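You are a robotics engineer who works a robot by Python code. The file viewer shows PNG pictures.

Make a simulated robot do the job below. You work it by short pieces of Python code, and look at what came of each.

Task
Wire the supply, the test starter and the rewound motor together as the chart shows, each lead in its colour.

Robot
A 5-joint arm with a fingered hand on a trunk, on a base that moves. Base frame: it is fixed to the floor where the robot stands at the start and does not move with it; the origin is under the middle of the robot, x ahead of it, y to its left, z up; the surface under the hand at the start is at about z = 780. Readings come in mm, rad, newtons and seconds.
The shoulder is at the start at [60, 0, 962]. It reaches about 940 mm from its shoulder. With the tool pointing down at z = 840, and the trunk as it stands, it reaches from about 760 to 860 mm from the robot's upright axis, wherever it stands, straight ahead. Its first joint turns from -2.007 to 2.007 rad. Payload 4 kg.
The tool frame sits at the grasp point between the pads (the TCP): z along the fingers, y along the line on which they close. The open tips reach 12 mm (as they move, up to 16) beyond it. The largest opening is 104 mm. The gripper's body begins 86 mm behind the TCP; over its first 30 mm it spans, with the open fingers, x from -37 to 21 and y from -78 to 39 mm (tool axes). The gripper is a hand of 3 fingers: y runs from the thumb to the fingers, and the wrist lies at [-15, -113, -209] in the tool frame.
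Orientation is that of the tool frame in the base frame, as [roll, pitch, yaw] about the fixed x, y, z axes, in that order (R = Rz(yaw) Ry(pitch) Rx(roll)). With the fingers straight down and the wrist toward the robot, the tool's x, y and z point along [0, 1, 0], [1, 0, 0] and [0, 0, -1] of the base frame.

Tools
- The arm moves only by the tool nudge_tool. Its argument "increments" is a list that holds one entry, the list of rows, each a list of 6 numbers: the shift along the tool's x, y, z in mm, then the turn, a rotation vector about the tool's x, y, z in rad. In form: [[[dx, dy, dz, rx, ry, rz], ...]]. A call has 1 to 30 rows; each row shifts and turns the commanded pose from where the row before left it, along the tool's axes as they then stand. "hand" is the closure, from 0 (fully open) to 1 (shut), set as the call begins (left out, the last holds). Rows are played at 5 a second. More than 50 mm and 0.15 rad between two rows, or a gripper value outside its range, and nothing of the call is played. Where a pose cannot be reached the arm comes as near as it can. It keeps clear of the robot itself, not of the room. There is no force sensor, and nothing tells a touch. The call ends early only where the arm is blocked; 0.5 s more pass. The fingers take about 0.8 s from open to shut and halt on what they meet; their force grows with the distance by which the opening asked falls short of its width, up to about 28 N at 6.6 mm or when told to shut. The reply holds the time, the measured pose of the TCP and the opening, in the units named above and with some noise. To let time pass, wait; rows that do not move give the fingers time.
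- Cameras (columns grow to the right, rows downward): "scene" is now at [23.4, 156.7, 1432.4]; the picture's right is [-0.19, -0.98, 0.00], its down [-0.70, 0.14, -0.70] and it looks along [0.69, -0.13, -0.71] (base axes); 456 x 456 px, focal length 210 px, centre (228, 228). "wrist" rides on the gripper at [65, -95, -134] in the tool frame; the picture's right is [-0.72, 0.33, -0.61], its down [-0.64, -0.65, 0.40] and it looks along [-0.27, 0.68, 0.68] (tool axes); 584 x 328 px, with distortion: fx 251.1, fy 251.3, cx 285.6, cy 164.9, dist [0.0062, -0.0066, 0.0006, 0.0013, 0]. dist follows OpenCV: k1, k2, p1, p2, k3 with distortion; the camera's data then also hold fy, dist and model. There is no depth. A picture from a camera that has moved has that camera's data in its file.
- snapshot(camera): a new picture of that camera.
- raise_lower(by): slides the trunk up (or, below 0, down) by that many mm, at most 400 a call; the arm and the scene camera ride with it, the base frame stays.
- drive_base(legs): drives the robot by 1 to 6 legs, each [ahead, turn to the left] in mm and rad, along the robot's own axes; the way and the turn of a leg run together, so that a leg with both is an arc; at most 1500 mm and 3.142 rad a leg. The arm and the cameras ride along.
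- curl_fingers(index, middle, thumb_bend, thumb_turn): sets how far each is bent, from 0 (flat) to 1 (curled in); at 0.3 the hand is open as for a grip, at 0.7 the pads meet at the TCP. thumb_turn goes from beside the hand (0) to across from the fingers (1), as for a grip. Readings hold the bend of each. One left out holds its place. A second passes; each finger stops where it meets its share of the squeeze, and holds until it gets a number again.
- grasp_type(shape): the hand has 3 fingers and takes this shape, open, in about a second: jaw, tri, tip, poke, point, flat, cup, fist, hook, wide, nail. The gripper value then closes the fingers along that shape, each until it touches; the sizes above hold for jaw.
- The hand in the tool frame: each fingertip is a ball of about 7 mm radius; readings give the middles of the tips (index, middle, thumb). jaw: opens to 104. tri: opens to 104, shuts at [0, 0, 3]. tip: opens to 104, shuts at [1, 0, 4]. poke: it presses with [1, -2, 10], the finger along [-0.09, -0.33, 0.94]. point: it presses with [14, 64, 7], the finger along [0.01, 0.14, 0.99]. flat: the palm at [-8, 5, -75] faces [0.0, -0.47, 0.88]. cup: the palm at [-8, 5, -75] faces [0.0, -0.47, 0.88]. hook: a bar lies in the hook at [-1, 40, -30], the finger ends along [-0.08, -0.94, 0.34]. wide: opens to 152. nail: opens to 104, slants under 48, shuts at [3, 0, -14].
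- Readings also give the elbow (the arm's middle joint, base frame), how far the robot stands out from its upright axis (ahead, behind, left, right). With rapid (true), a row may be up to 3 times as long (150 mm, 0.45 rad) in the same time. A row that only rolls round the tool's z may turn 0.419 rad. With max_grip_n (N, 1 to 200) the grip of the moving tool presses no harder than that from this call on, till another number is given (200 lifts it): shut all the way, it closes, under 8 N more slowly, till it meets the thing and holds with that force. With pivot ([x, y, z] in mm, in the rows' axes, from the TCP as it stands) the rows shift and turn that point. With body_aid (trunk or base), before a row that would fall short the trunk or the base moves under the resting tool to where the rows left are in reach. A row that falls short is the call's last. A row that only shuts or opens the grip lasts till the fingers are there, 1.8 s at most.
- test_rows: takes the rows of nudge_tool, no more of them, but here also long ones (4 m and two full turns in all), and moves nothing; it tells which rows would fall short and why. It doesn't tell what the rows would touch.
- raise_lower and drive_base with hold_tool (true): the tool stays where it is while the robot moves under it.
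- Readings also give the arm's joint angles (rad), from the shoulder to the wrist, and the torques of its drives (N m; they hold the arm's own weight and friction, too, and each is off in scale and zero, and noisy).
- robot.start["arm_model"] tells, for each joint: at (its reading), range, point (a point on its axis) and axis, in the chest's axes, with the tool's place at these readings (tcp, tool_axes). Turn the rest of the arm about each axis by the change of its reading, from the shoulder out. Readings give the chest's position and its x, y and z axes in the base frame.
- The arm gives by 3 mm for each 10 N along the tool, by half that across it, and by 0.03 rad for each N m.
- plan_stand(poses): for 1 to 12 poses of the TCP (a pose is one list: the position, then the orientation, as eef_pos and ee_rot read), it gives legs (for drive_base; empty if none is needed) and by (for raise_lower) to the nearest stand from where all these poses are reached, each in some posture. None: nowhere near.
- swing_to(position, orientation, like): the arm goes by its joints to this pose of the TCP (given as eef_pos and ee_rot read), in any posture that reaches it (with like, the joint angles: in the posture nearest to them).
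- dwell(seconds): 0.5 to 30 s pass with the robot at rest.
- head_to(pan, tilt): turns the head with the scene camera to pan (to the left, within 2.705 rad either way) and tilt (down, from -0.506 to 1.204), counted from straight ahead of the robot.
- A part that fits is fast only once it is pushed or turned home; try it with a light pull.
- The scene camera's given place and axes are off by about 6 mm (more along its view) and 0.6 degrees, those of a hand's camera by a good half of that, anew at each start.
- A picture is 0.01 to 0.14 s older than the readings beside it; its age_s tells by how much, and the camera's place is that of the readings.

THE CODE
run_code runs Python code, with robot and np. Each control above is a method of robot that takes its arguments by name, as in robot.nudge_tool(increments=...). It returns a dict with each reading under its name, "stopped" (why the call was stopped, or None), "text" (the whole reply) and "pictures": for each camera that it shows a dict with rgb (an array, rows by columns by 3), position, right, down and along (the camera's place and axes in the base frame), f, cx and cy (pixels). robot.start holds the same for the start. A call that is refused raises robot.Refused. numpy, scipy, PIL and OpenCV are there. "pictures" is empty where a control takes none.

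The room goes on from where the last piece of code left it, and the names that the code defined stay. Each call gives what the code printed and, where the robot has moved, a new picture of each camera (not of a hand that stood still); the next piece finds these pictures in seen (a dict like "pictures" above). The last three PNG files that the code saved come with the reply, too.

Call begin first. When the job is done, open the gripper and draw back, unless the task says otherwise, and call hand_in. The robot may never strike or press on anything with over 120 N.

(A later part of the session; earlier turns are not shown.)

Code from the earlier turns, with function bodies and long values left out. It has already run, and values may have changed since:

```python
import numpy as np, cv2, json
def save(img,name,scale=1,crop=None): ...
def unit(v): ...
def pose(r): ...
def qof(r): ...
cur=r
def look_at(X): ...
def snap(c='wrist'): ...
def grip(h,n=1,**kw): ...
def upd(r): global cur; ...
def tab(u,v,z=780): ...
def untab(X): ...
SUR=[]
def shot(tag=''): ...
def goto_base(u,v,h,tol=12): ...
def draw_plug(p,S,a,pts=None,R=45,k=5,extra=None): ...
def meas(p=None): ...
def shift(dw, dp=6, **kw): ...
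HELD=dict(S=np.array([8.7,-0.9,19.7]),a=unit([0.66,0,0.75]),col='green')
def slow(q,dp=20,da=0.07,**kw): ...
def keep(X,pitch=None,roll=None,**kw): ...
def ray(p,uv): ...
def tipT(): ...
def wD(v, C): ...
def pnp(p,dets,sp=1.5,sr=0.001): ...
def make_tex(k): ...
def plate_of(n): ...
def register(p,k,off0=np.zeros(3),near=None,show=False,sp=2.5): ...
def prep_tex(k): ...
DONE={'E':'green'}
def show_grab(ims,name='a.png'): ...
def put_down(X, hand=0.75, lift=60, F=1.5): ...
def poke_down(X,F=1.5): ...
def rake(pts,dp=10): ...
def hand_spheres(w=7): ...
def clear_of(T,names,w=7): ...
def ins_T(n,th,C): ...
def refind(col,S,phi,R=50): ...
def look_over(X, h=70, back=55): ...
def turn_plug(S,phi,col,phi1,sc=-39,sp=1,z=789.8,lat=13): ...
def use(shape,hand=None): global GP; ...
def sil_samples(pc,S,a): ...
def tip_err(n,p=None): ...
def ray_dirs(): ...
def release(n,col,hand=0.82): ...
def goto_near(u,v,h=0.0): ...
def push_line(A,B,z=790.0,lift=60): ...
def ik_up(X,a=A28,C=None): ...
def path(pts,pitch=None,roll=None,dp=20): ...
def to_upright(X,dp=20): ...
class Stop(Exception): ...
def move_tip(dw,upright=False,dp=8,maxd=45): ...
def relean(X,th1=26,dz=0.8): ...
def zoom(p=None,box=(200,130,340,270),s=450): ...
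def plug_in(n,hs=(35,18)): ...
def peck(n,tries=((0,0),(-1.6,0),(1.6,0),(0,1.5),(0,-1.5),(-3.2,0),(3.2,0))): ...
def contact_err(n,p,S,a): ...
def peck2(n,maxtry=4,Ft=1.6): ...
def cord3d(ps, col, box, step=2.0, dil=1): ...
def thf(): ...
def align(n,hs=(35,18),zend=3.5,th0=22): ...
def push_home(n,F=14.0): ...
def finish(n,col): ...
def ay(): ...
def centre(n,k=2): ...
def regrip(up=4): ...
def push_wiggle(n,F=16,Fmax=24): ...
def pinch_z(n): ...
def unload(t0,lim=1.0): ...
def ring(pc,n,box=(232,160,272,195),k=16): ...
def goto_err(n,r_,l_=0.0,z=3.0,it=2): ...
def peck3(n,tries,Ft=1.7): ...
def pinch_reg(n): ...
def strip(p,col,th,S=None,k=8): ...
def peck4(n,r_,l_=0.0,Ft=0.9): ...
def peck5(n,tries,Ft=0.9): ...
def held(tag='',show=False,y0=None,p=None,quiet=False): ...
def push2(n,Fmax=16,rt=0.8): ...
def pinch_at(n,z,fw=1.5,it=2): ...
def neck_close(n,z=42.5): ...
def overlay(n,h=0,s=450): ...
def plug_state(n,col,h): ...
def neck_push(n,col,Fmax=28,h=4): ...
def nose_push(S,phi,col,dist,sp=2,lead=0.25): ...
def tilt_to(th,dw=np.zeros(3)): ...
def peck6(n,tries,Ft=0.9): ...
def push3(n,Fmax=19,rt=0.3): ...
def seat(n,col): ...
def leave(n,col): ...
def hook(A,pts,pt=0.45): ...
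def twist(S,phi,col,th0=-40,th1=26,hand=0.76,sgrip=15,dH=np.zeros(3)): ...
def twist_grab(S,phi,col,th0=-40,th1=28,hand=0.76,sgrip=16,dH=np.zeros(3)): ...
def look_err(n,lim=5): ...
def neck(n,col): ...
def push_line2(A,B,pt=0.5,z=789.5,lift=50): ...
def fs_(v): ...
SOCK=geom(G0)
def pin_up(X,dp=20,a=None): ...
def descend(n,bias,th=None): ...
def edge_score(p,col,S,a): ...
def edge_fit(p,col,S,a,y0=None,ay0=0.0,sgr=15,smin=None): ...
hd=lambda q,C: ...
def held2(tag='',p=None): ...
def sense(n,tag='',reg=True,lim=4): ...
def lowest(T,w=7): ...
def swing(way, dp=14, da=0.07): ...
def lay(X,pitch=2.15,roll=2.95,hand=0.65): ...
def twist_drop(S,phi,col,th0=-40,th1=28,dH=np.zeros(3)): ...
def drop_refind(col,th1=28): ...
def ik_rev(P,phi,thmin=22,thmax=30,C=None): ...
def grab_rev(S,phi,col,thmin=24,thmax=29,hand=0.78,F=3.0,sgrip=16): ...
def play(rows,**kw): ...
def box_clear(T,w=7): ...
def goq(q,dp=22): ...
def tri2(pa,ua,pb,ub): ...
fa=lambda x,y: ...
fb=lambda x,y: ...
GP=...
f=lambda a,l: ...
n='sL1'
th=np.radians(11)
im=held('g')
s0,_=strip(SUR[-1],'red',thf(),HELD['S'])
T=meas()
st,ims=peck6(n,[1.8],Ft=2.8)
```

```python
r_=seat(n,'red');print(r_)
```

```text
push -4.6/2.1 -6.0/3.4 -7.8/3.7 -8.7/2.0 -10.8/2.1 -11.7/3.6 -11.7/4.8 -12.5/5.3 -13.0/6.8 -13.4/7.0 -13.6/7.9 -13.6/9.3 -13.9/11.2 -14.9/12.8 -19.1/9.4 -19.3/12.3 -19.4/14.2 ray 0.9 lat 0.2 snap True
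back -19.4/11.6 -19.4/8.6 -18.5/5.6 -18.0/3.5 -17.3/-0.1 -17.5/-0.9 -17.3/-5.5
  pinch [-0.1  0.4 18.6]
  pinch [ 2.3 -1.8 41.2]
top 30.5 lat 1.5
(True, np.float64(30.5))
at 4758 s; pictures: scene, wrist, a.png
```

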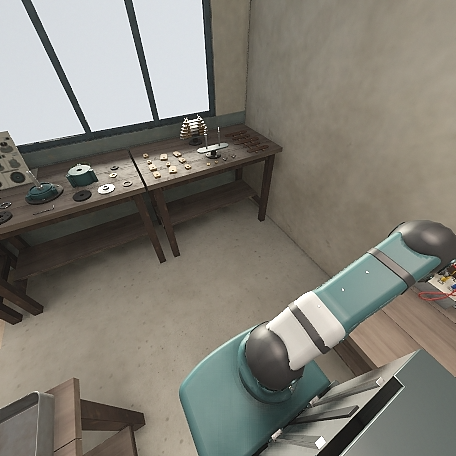

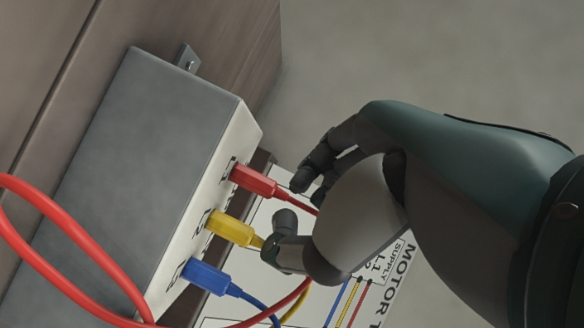

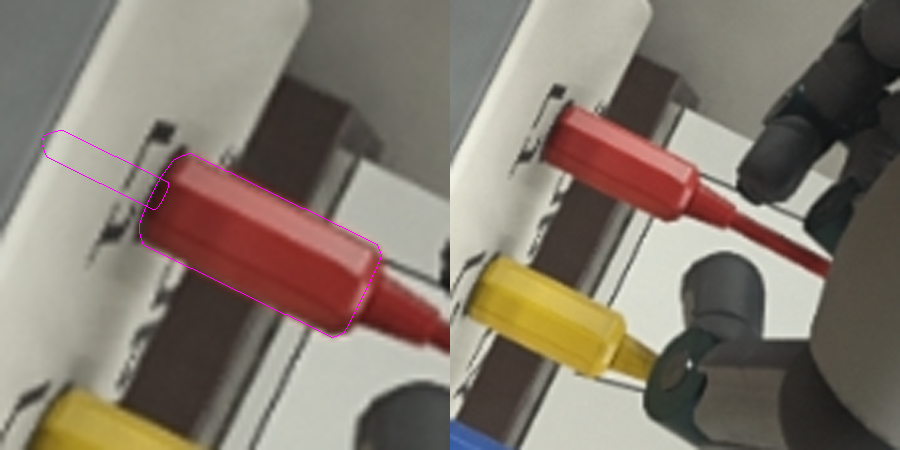

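```python
DONE[n]='red';HELD['freeze']=False;T=pose(cur);w=T[:3,2].copy();w[2]=0;w=unit(w)
shift(-w*18+[0,0,10],dp=6);shift(-w*15+[0,0,30],dp=8);p1=shot();shift(-w*25+[0,0,40],dp=10);p2=shot();shift(-w*30+[0,0,30],dp=12);p3=shot()
save(np.vstack([p1['rgb'],p2['rgb']]),'a.png',scale=1.3);print(len(DONE),DONE)
```

```text
20 {'E': 'green', 'mE': 'green', 'C2': 'blue', 'B2': 'yellow', 'mV2': 'yellow', 'mU2': 'red', 'A2': 'red', 'mW2': 'blue', 'mW1': 'blue', 'C1': 'blue', 'mV1': 'yellow', 'B1': 'yellow', 'mU1': 'red', 'A1': 'red', 'sL3': 'blue', 'sL2': 'yellow', 'L3': 'blue', 'L2': 'yellow', 'L1': 'red', 'sL1': 'red'}
at 4763 s; pictures: scene, wrist, a.png
```

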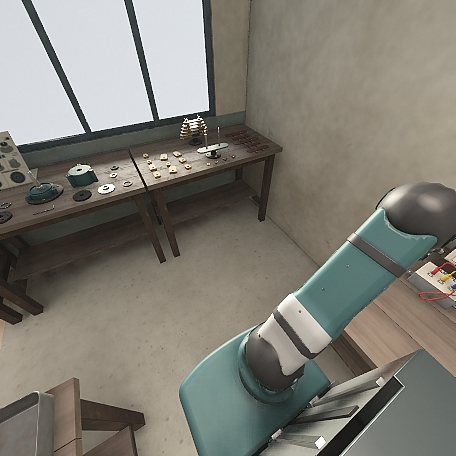

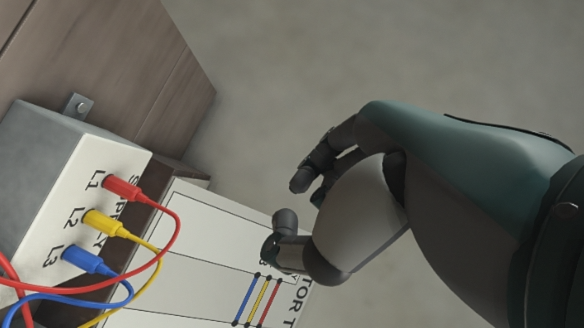

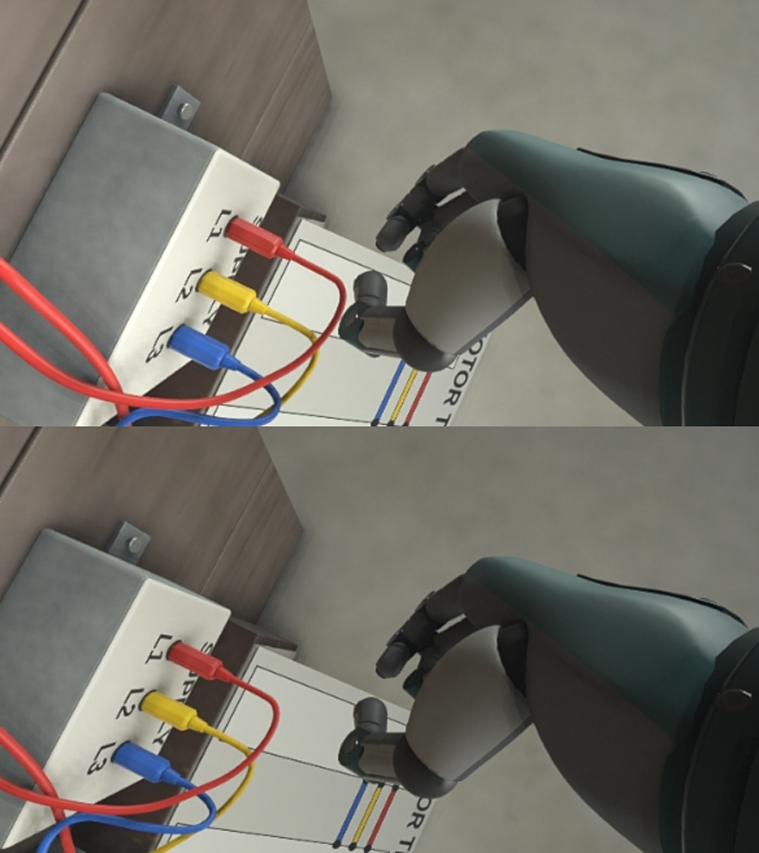

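```python
def tiles(p,names,near,R=26,s=260):
    g=register(p,plate_of(near),near=SOCK[near],off0=np.zeros(3));print(near,'cc %.2f'%g['cc'],untab(g['off']).round(1));L=[]
    for k in names:
        d_=np.linalg.norm(SOCK[k]-g['pc']['position']);r=int(np.clip(251*27/d_,20,55))
        im=cv2.resize(draw_plug(g['pc'],SOCK[k]+np.array([0,0,0.]),np.array([0,0,-1.]),k=7,R=r),(s,s),interpolation=cv2.INTER_AREA)
        cv2.putText(im,k+' '+DONE[k],(5,20),cv2.FONT_HERSHEY_SIMPLEX,0.6,(255,255,255),2);L.append(im)
    return L
Ls=tiles(p2,['sL1','sL2','sL3'],'sL2',s=300)
swing([(tab(600,560,1060),0.5,-1.25)],dp=22,da=0.1)
q=qof(cur);keep(tab(560,480,1080))
X=(meas()@np.r_[GP,1])[:3];swing([(tab(480,560,1100),0.9,-1.0)],dp=25,da=0.1)
goto_base(45,250,0.0)
print(untab(pose(cur)[:3,3]))
save(np.hstack(Ls),'a.png')
```

```text
sL2 cc 0.90 [ 0.  -0.8 -0.4]
base [ 47.96  247.838] 0.458366236104659
[   5.507 -186.027 1089.7  ]
at 4777 s; pictures: scene, wrist, a.png
```

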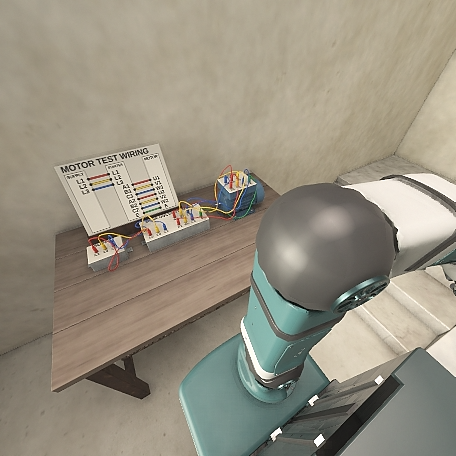

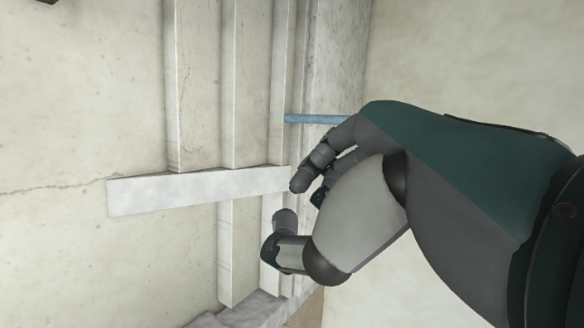

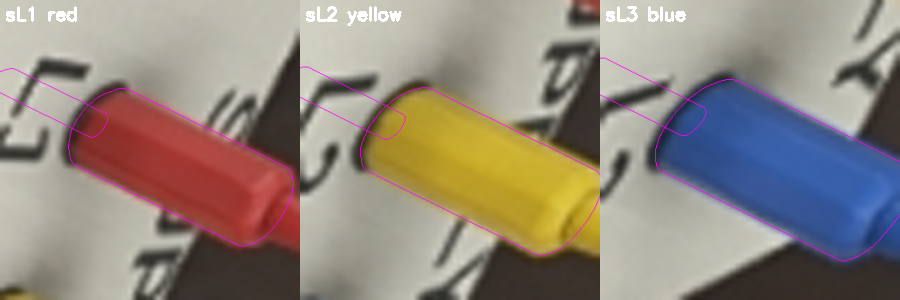

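```python
def tiles(p,names,near,s=280):
    g=register(p,plate_of(near),near=SOCK[near],off0=np.zeros(3));print(near,'cc %.2f'%g['cc'],untab(g['off']).round(1));L=[]
    for k in names:
        d_=np.linalg.norm(SOCK[k]-g['pc']['position']);r=int(np.clip(251*31/d_,20,60))
        im=cv2.resize(draw_plug(g['pc'],SOCK[k],np.array([0,0,-1.]),k=max(3,int(round(s/2/r))),R=r),(s,s),interpolation=cv2.INTER_LINEAR)
        cv2.putText(im,k+' '+DONE[k],(5,20),cv2.FONT_HERSHEY_SIMPLEX,0.6,(255,255,255),2);L.append(im)
    return L
q=qof(cur);slow(np.r_[0.0,q[1:]],dp=35,da=0.1)
swing([(tab(600,300,1060),0.5,-1.25),(tab(715,340,965),0.33,-1.3)],dp=20,da=0.09);upd(robot.dwell(seconds=0.5));pA=shot('f')
swing([(tab(715,215,975),0.4,-1.3)],dp=16);upd(robot.dwell(seconds=0.5));pB=shot('f')
swing([(tab(720,215,1010),0.65,-1.3)],dp=16);upd(robot.dwell(seconds=0.5));pC=shot('f')
L1_=tiles(pA,['L1','L2','L3'],'L3')+tiles(pB,['A1','B1'],'B1');L2_=tiles(pB,['C1','E'],'B1')+tiles(pC,['A2','B2','C2'],'B1')
save(np.vstack([np.hstack(L1_),np.hstack(L2_)]),'a.png');save(np.hstack([cv2.resize(p['rgb'][:,40:330],None,fx=2.4,fy=2.4,interpolation=cv2.INTER_CUBIC) for p in (pA,pC)]),'b.png')
```

```text
L3 cc 0.93 [-1.   0.5  0.2]
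B1 cc 0.92 [-0.3 -0.3 -0.4]
B1 cc 0.92 [-0.3 -0.3 -0.4]
B1 cc 0.93 [-0.5  0.4 -0.1]
at 4793 s; pictures: scene, wrist, a.png, b.png
```

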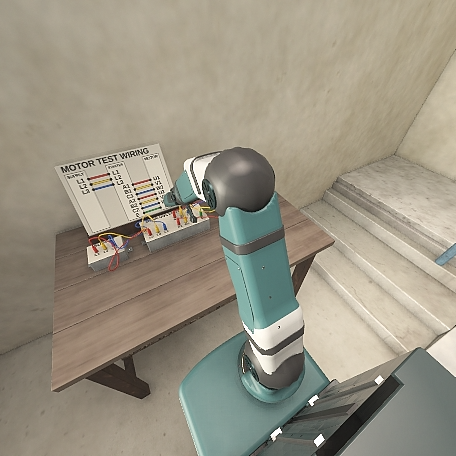

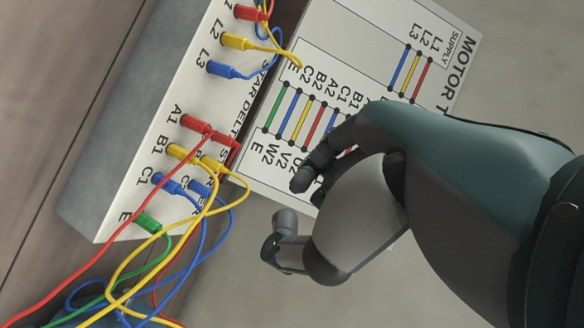

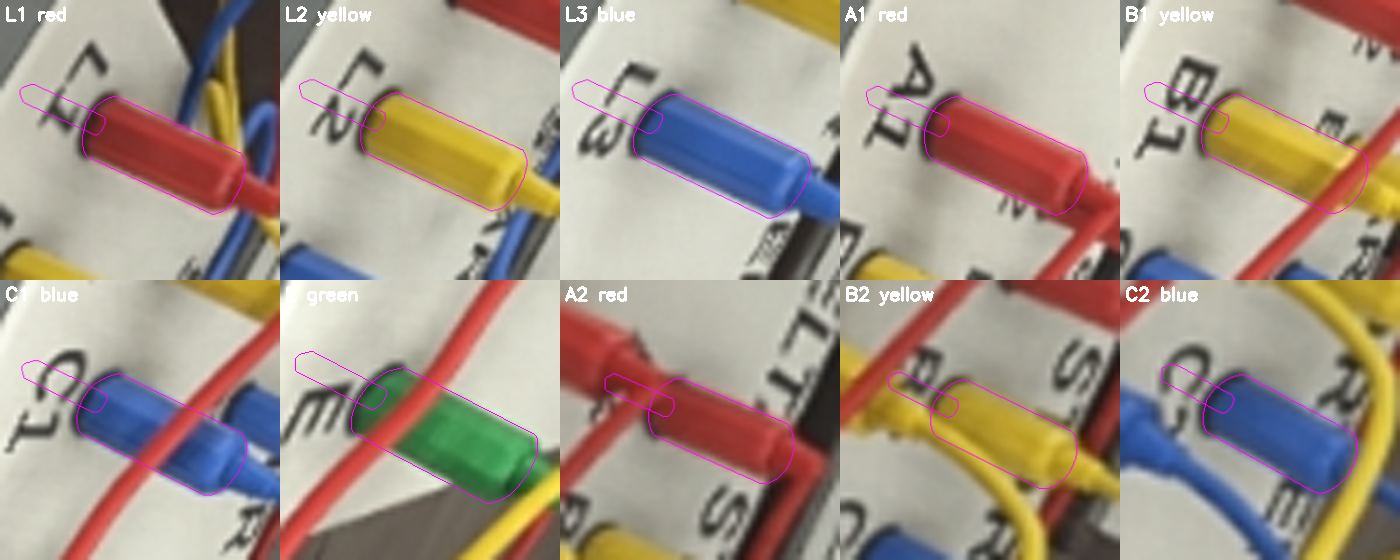

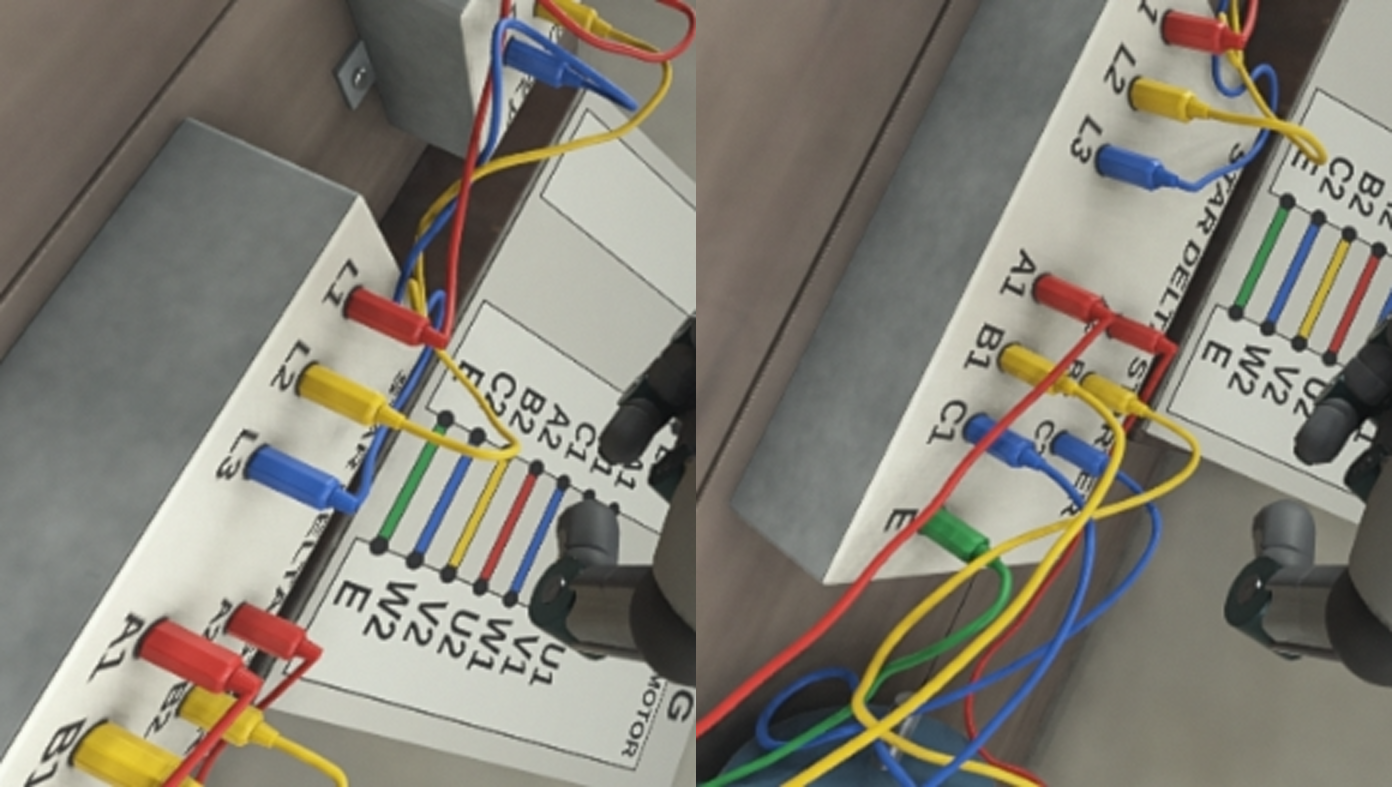

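```python
swing([(tab(660,150,1090),0.5,-1.3),(tab(705,-70,1085),0.36,-1.3)],dp=20);upd(robot.dwell(seconds=0.5));pD=shot('f')
swing([(tab(735,-70,1125),0.65,-1.3)],dp=16);upd(robot.dwell(seconds=0.5));pE=shot('f')
swing([(tab(735,10,1115),0.6,-1.3)],dp=16);upd(robot.dwell(seconds=0.5));pF=shot('f')
L1_=tiles(pD,['mU1','mV1','mW1','mE'],'mV1');L2_=tiles(pE,['mW2','mU2','mV2'],'mV1')+tiles(pF,['mV2'],'mV1')
save(np.vstack([np.hstack(L1_),np.hstack(L2_)]),'a.png');save(np.hstack([cv2.resize(p['rgb'][:,20:310],None,fx=2.4,fy=2.4,interpolation=cv2.INTER_CUBIC) for p in (pE,pF)]),'b.png')
```

```text
mV1 cc 0.91 [-0.4  0.5 -0.1]
mV1 cc 0.92 [-0.7 -0.5 -1.6]
mV1 cc 0.92 [-1.2  0.9  0.7]
at 4803 s; pictures: scene, wrist, a.png, b.png
```

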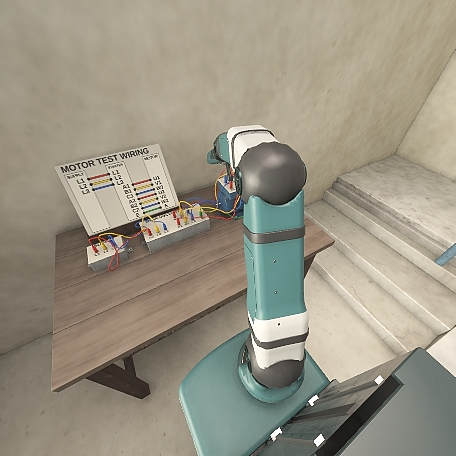

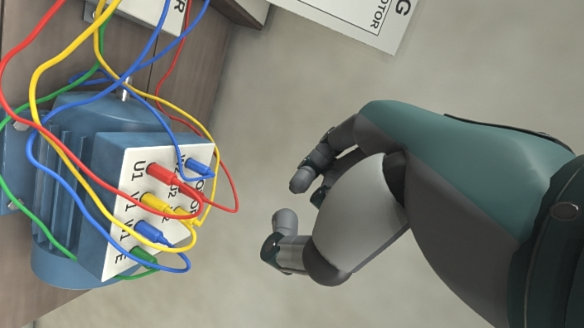

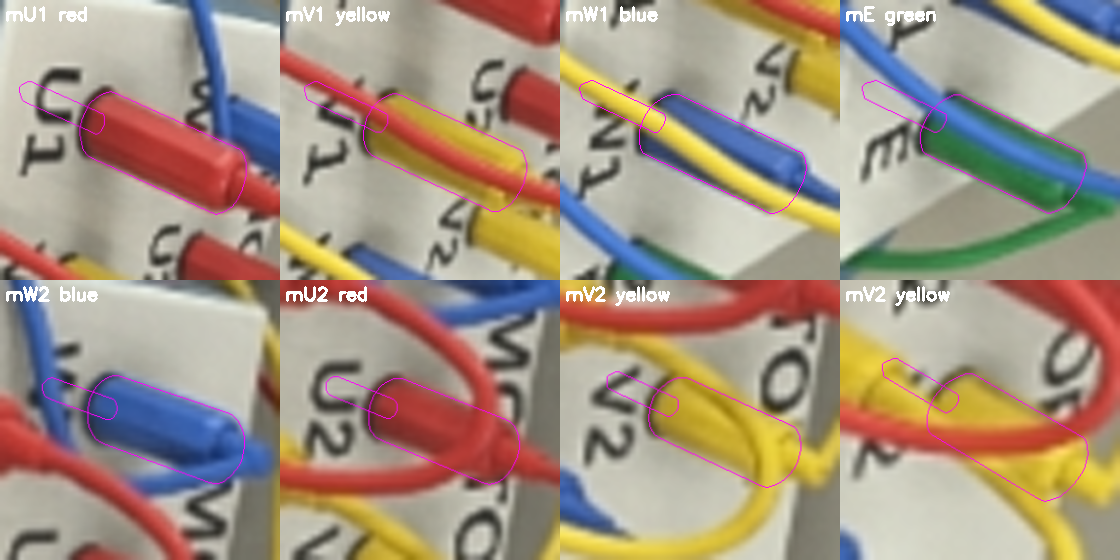

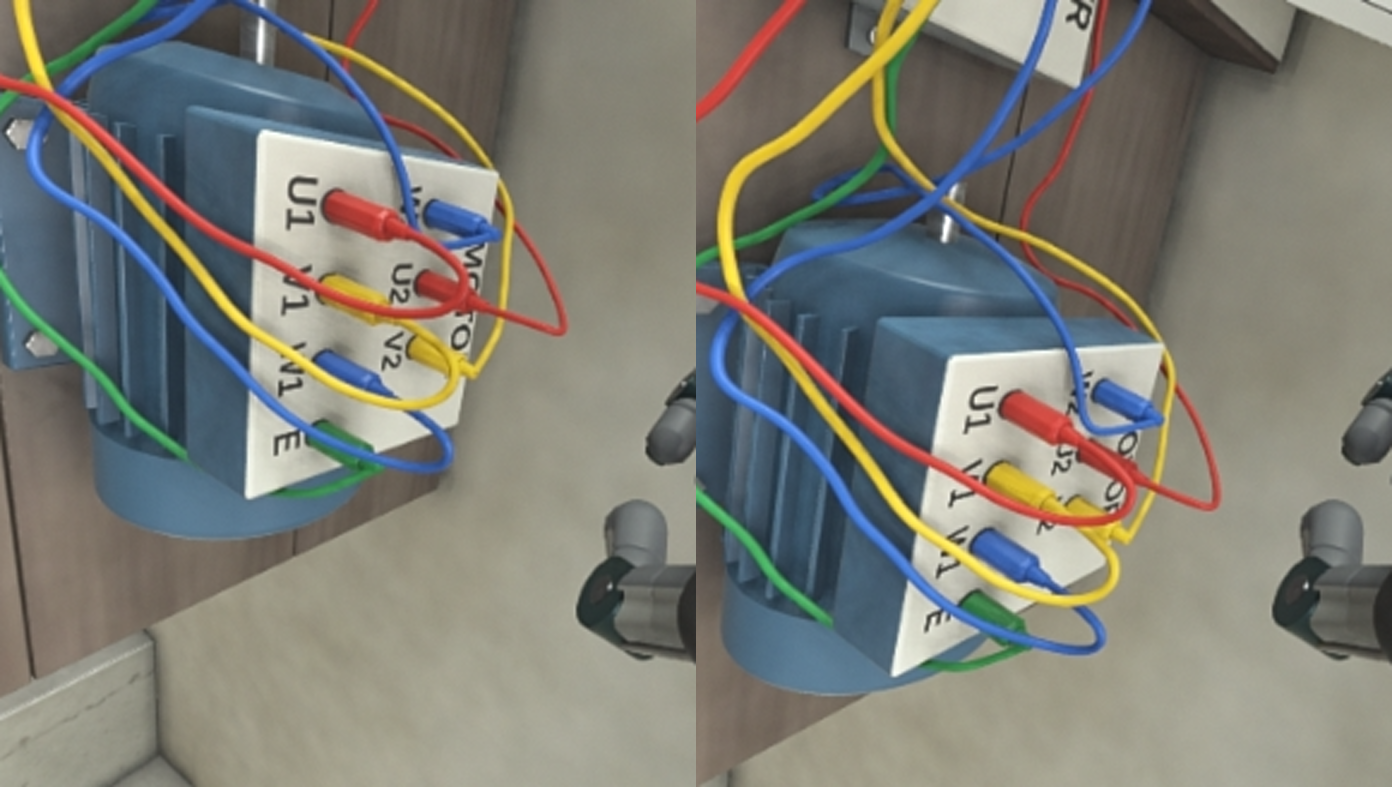

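```python
swing([(tab(600,60,1150),0.7,-1.2),(tab(560,250,1130),0.75,-1.25)],dp=25,da=0.1);upd(robot.dwell(seconds=0.5));pG=shot('f')
swing([(tab(450,20,1150),0.95,-0.3)],dp=25,da=0.1)
upd(robot.grasp_type(shape='jaw'));grip(0.0,4,max_grip_n=200)
q=qof(cur);slow(np.r_[1.0,q[1:]],dp=35,da=0.1)
upd(robot.dwell(seconds=5));look_at(tab(790,250,880));p=snap('scene');print(untab(pose(cur)[:3,3]),cur['width'])
save(cv2.resize(p['rgb'][130:310,100:350],None,fx=5,fy=5,interpolation=cv2.INTER_CUBIC),'a.png')
save(cv2.resize(np.ascontiguousarray(np.rot90(pG['rgb'][:,:420])),None,fx=2.4,fy=2.4,interpolation=cv2.INTER_CUBIC),'b.png')
```

```text
[ 338.643  -93.122 1136.1  ] 97.3
at 4823 s; pictures: scene, wrist, a.png, b.png
```

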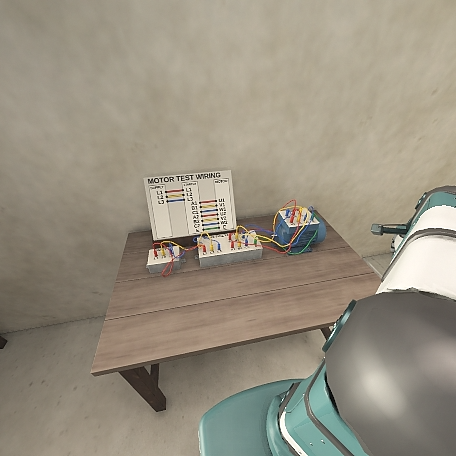

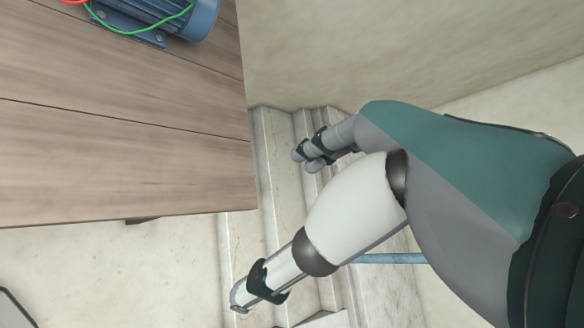

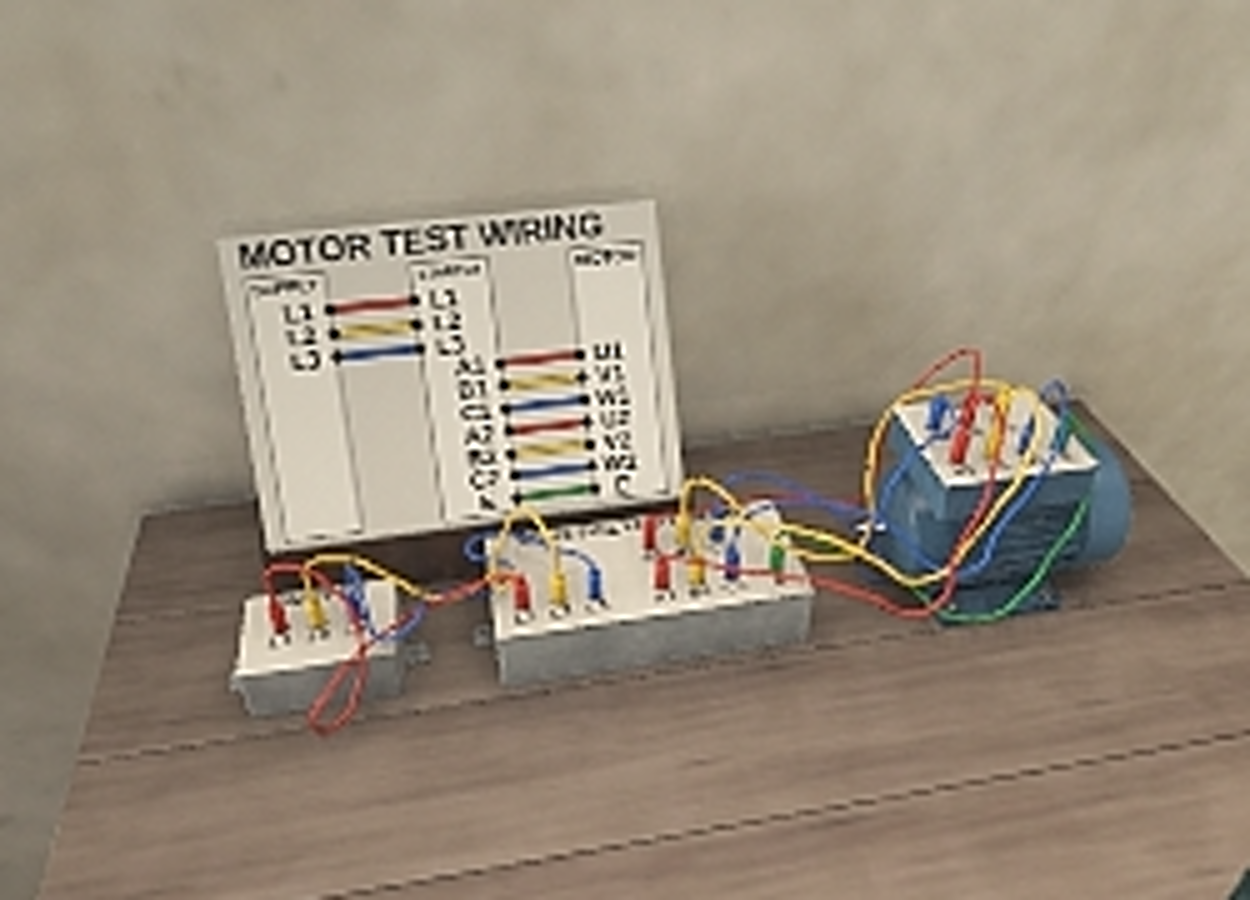

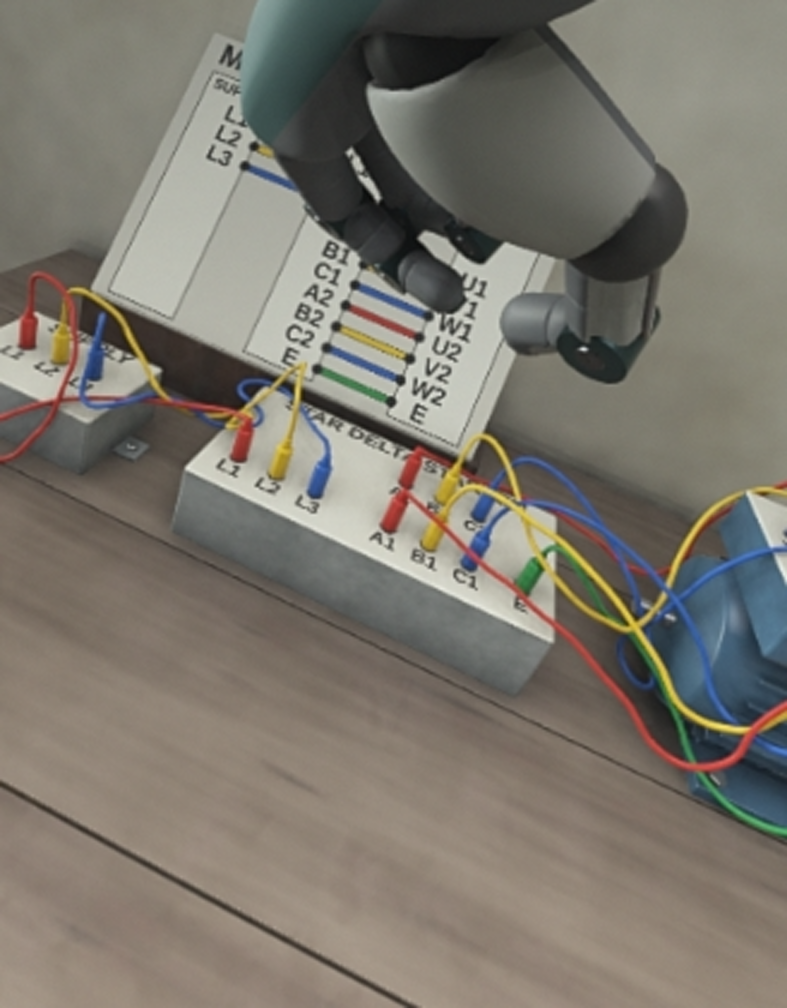

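Request:
hand_in()

```text
Handed in.
```

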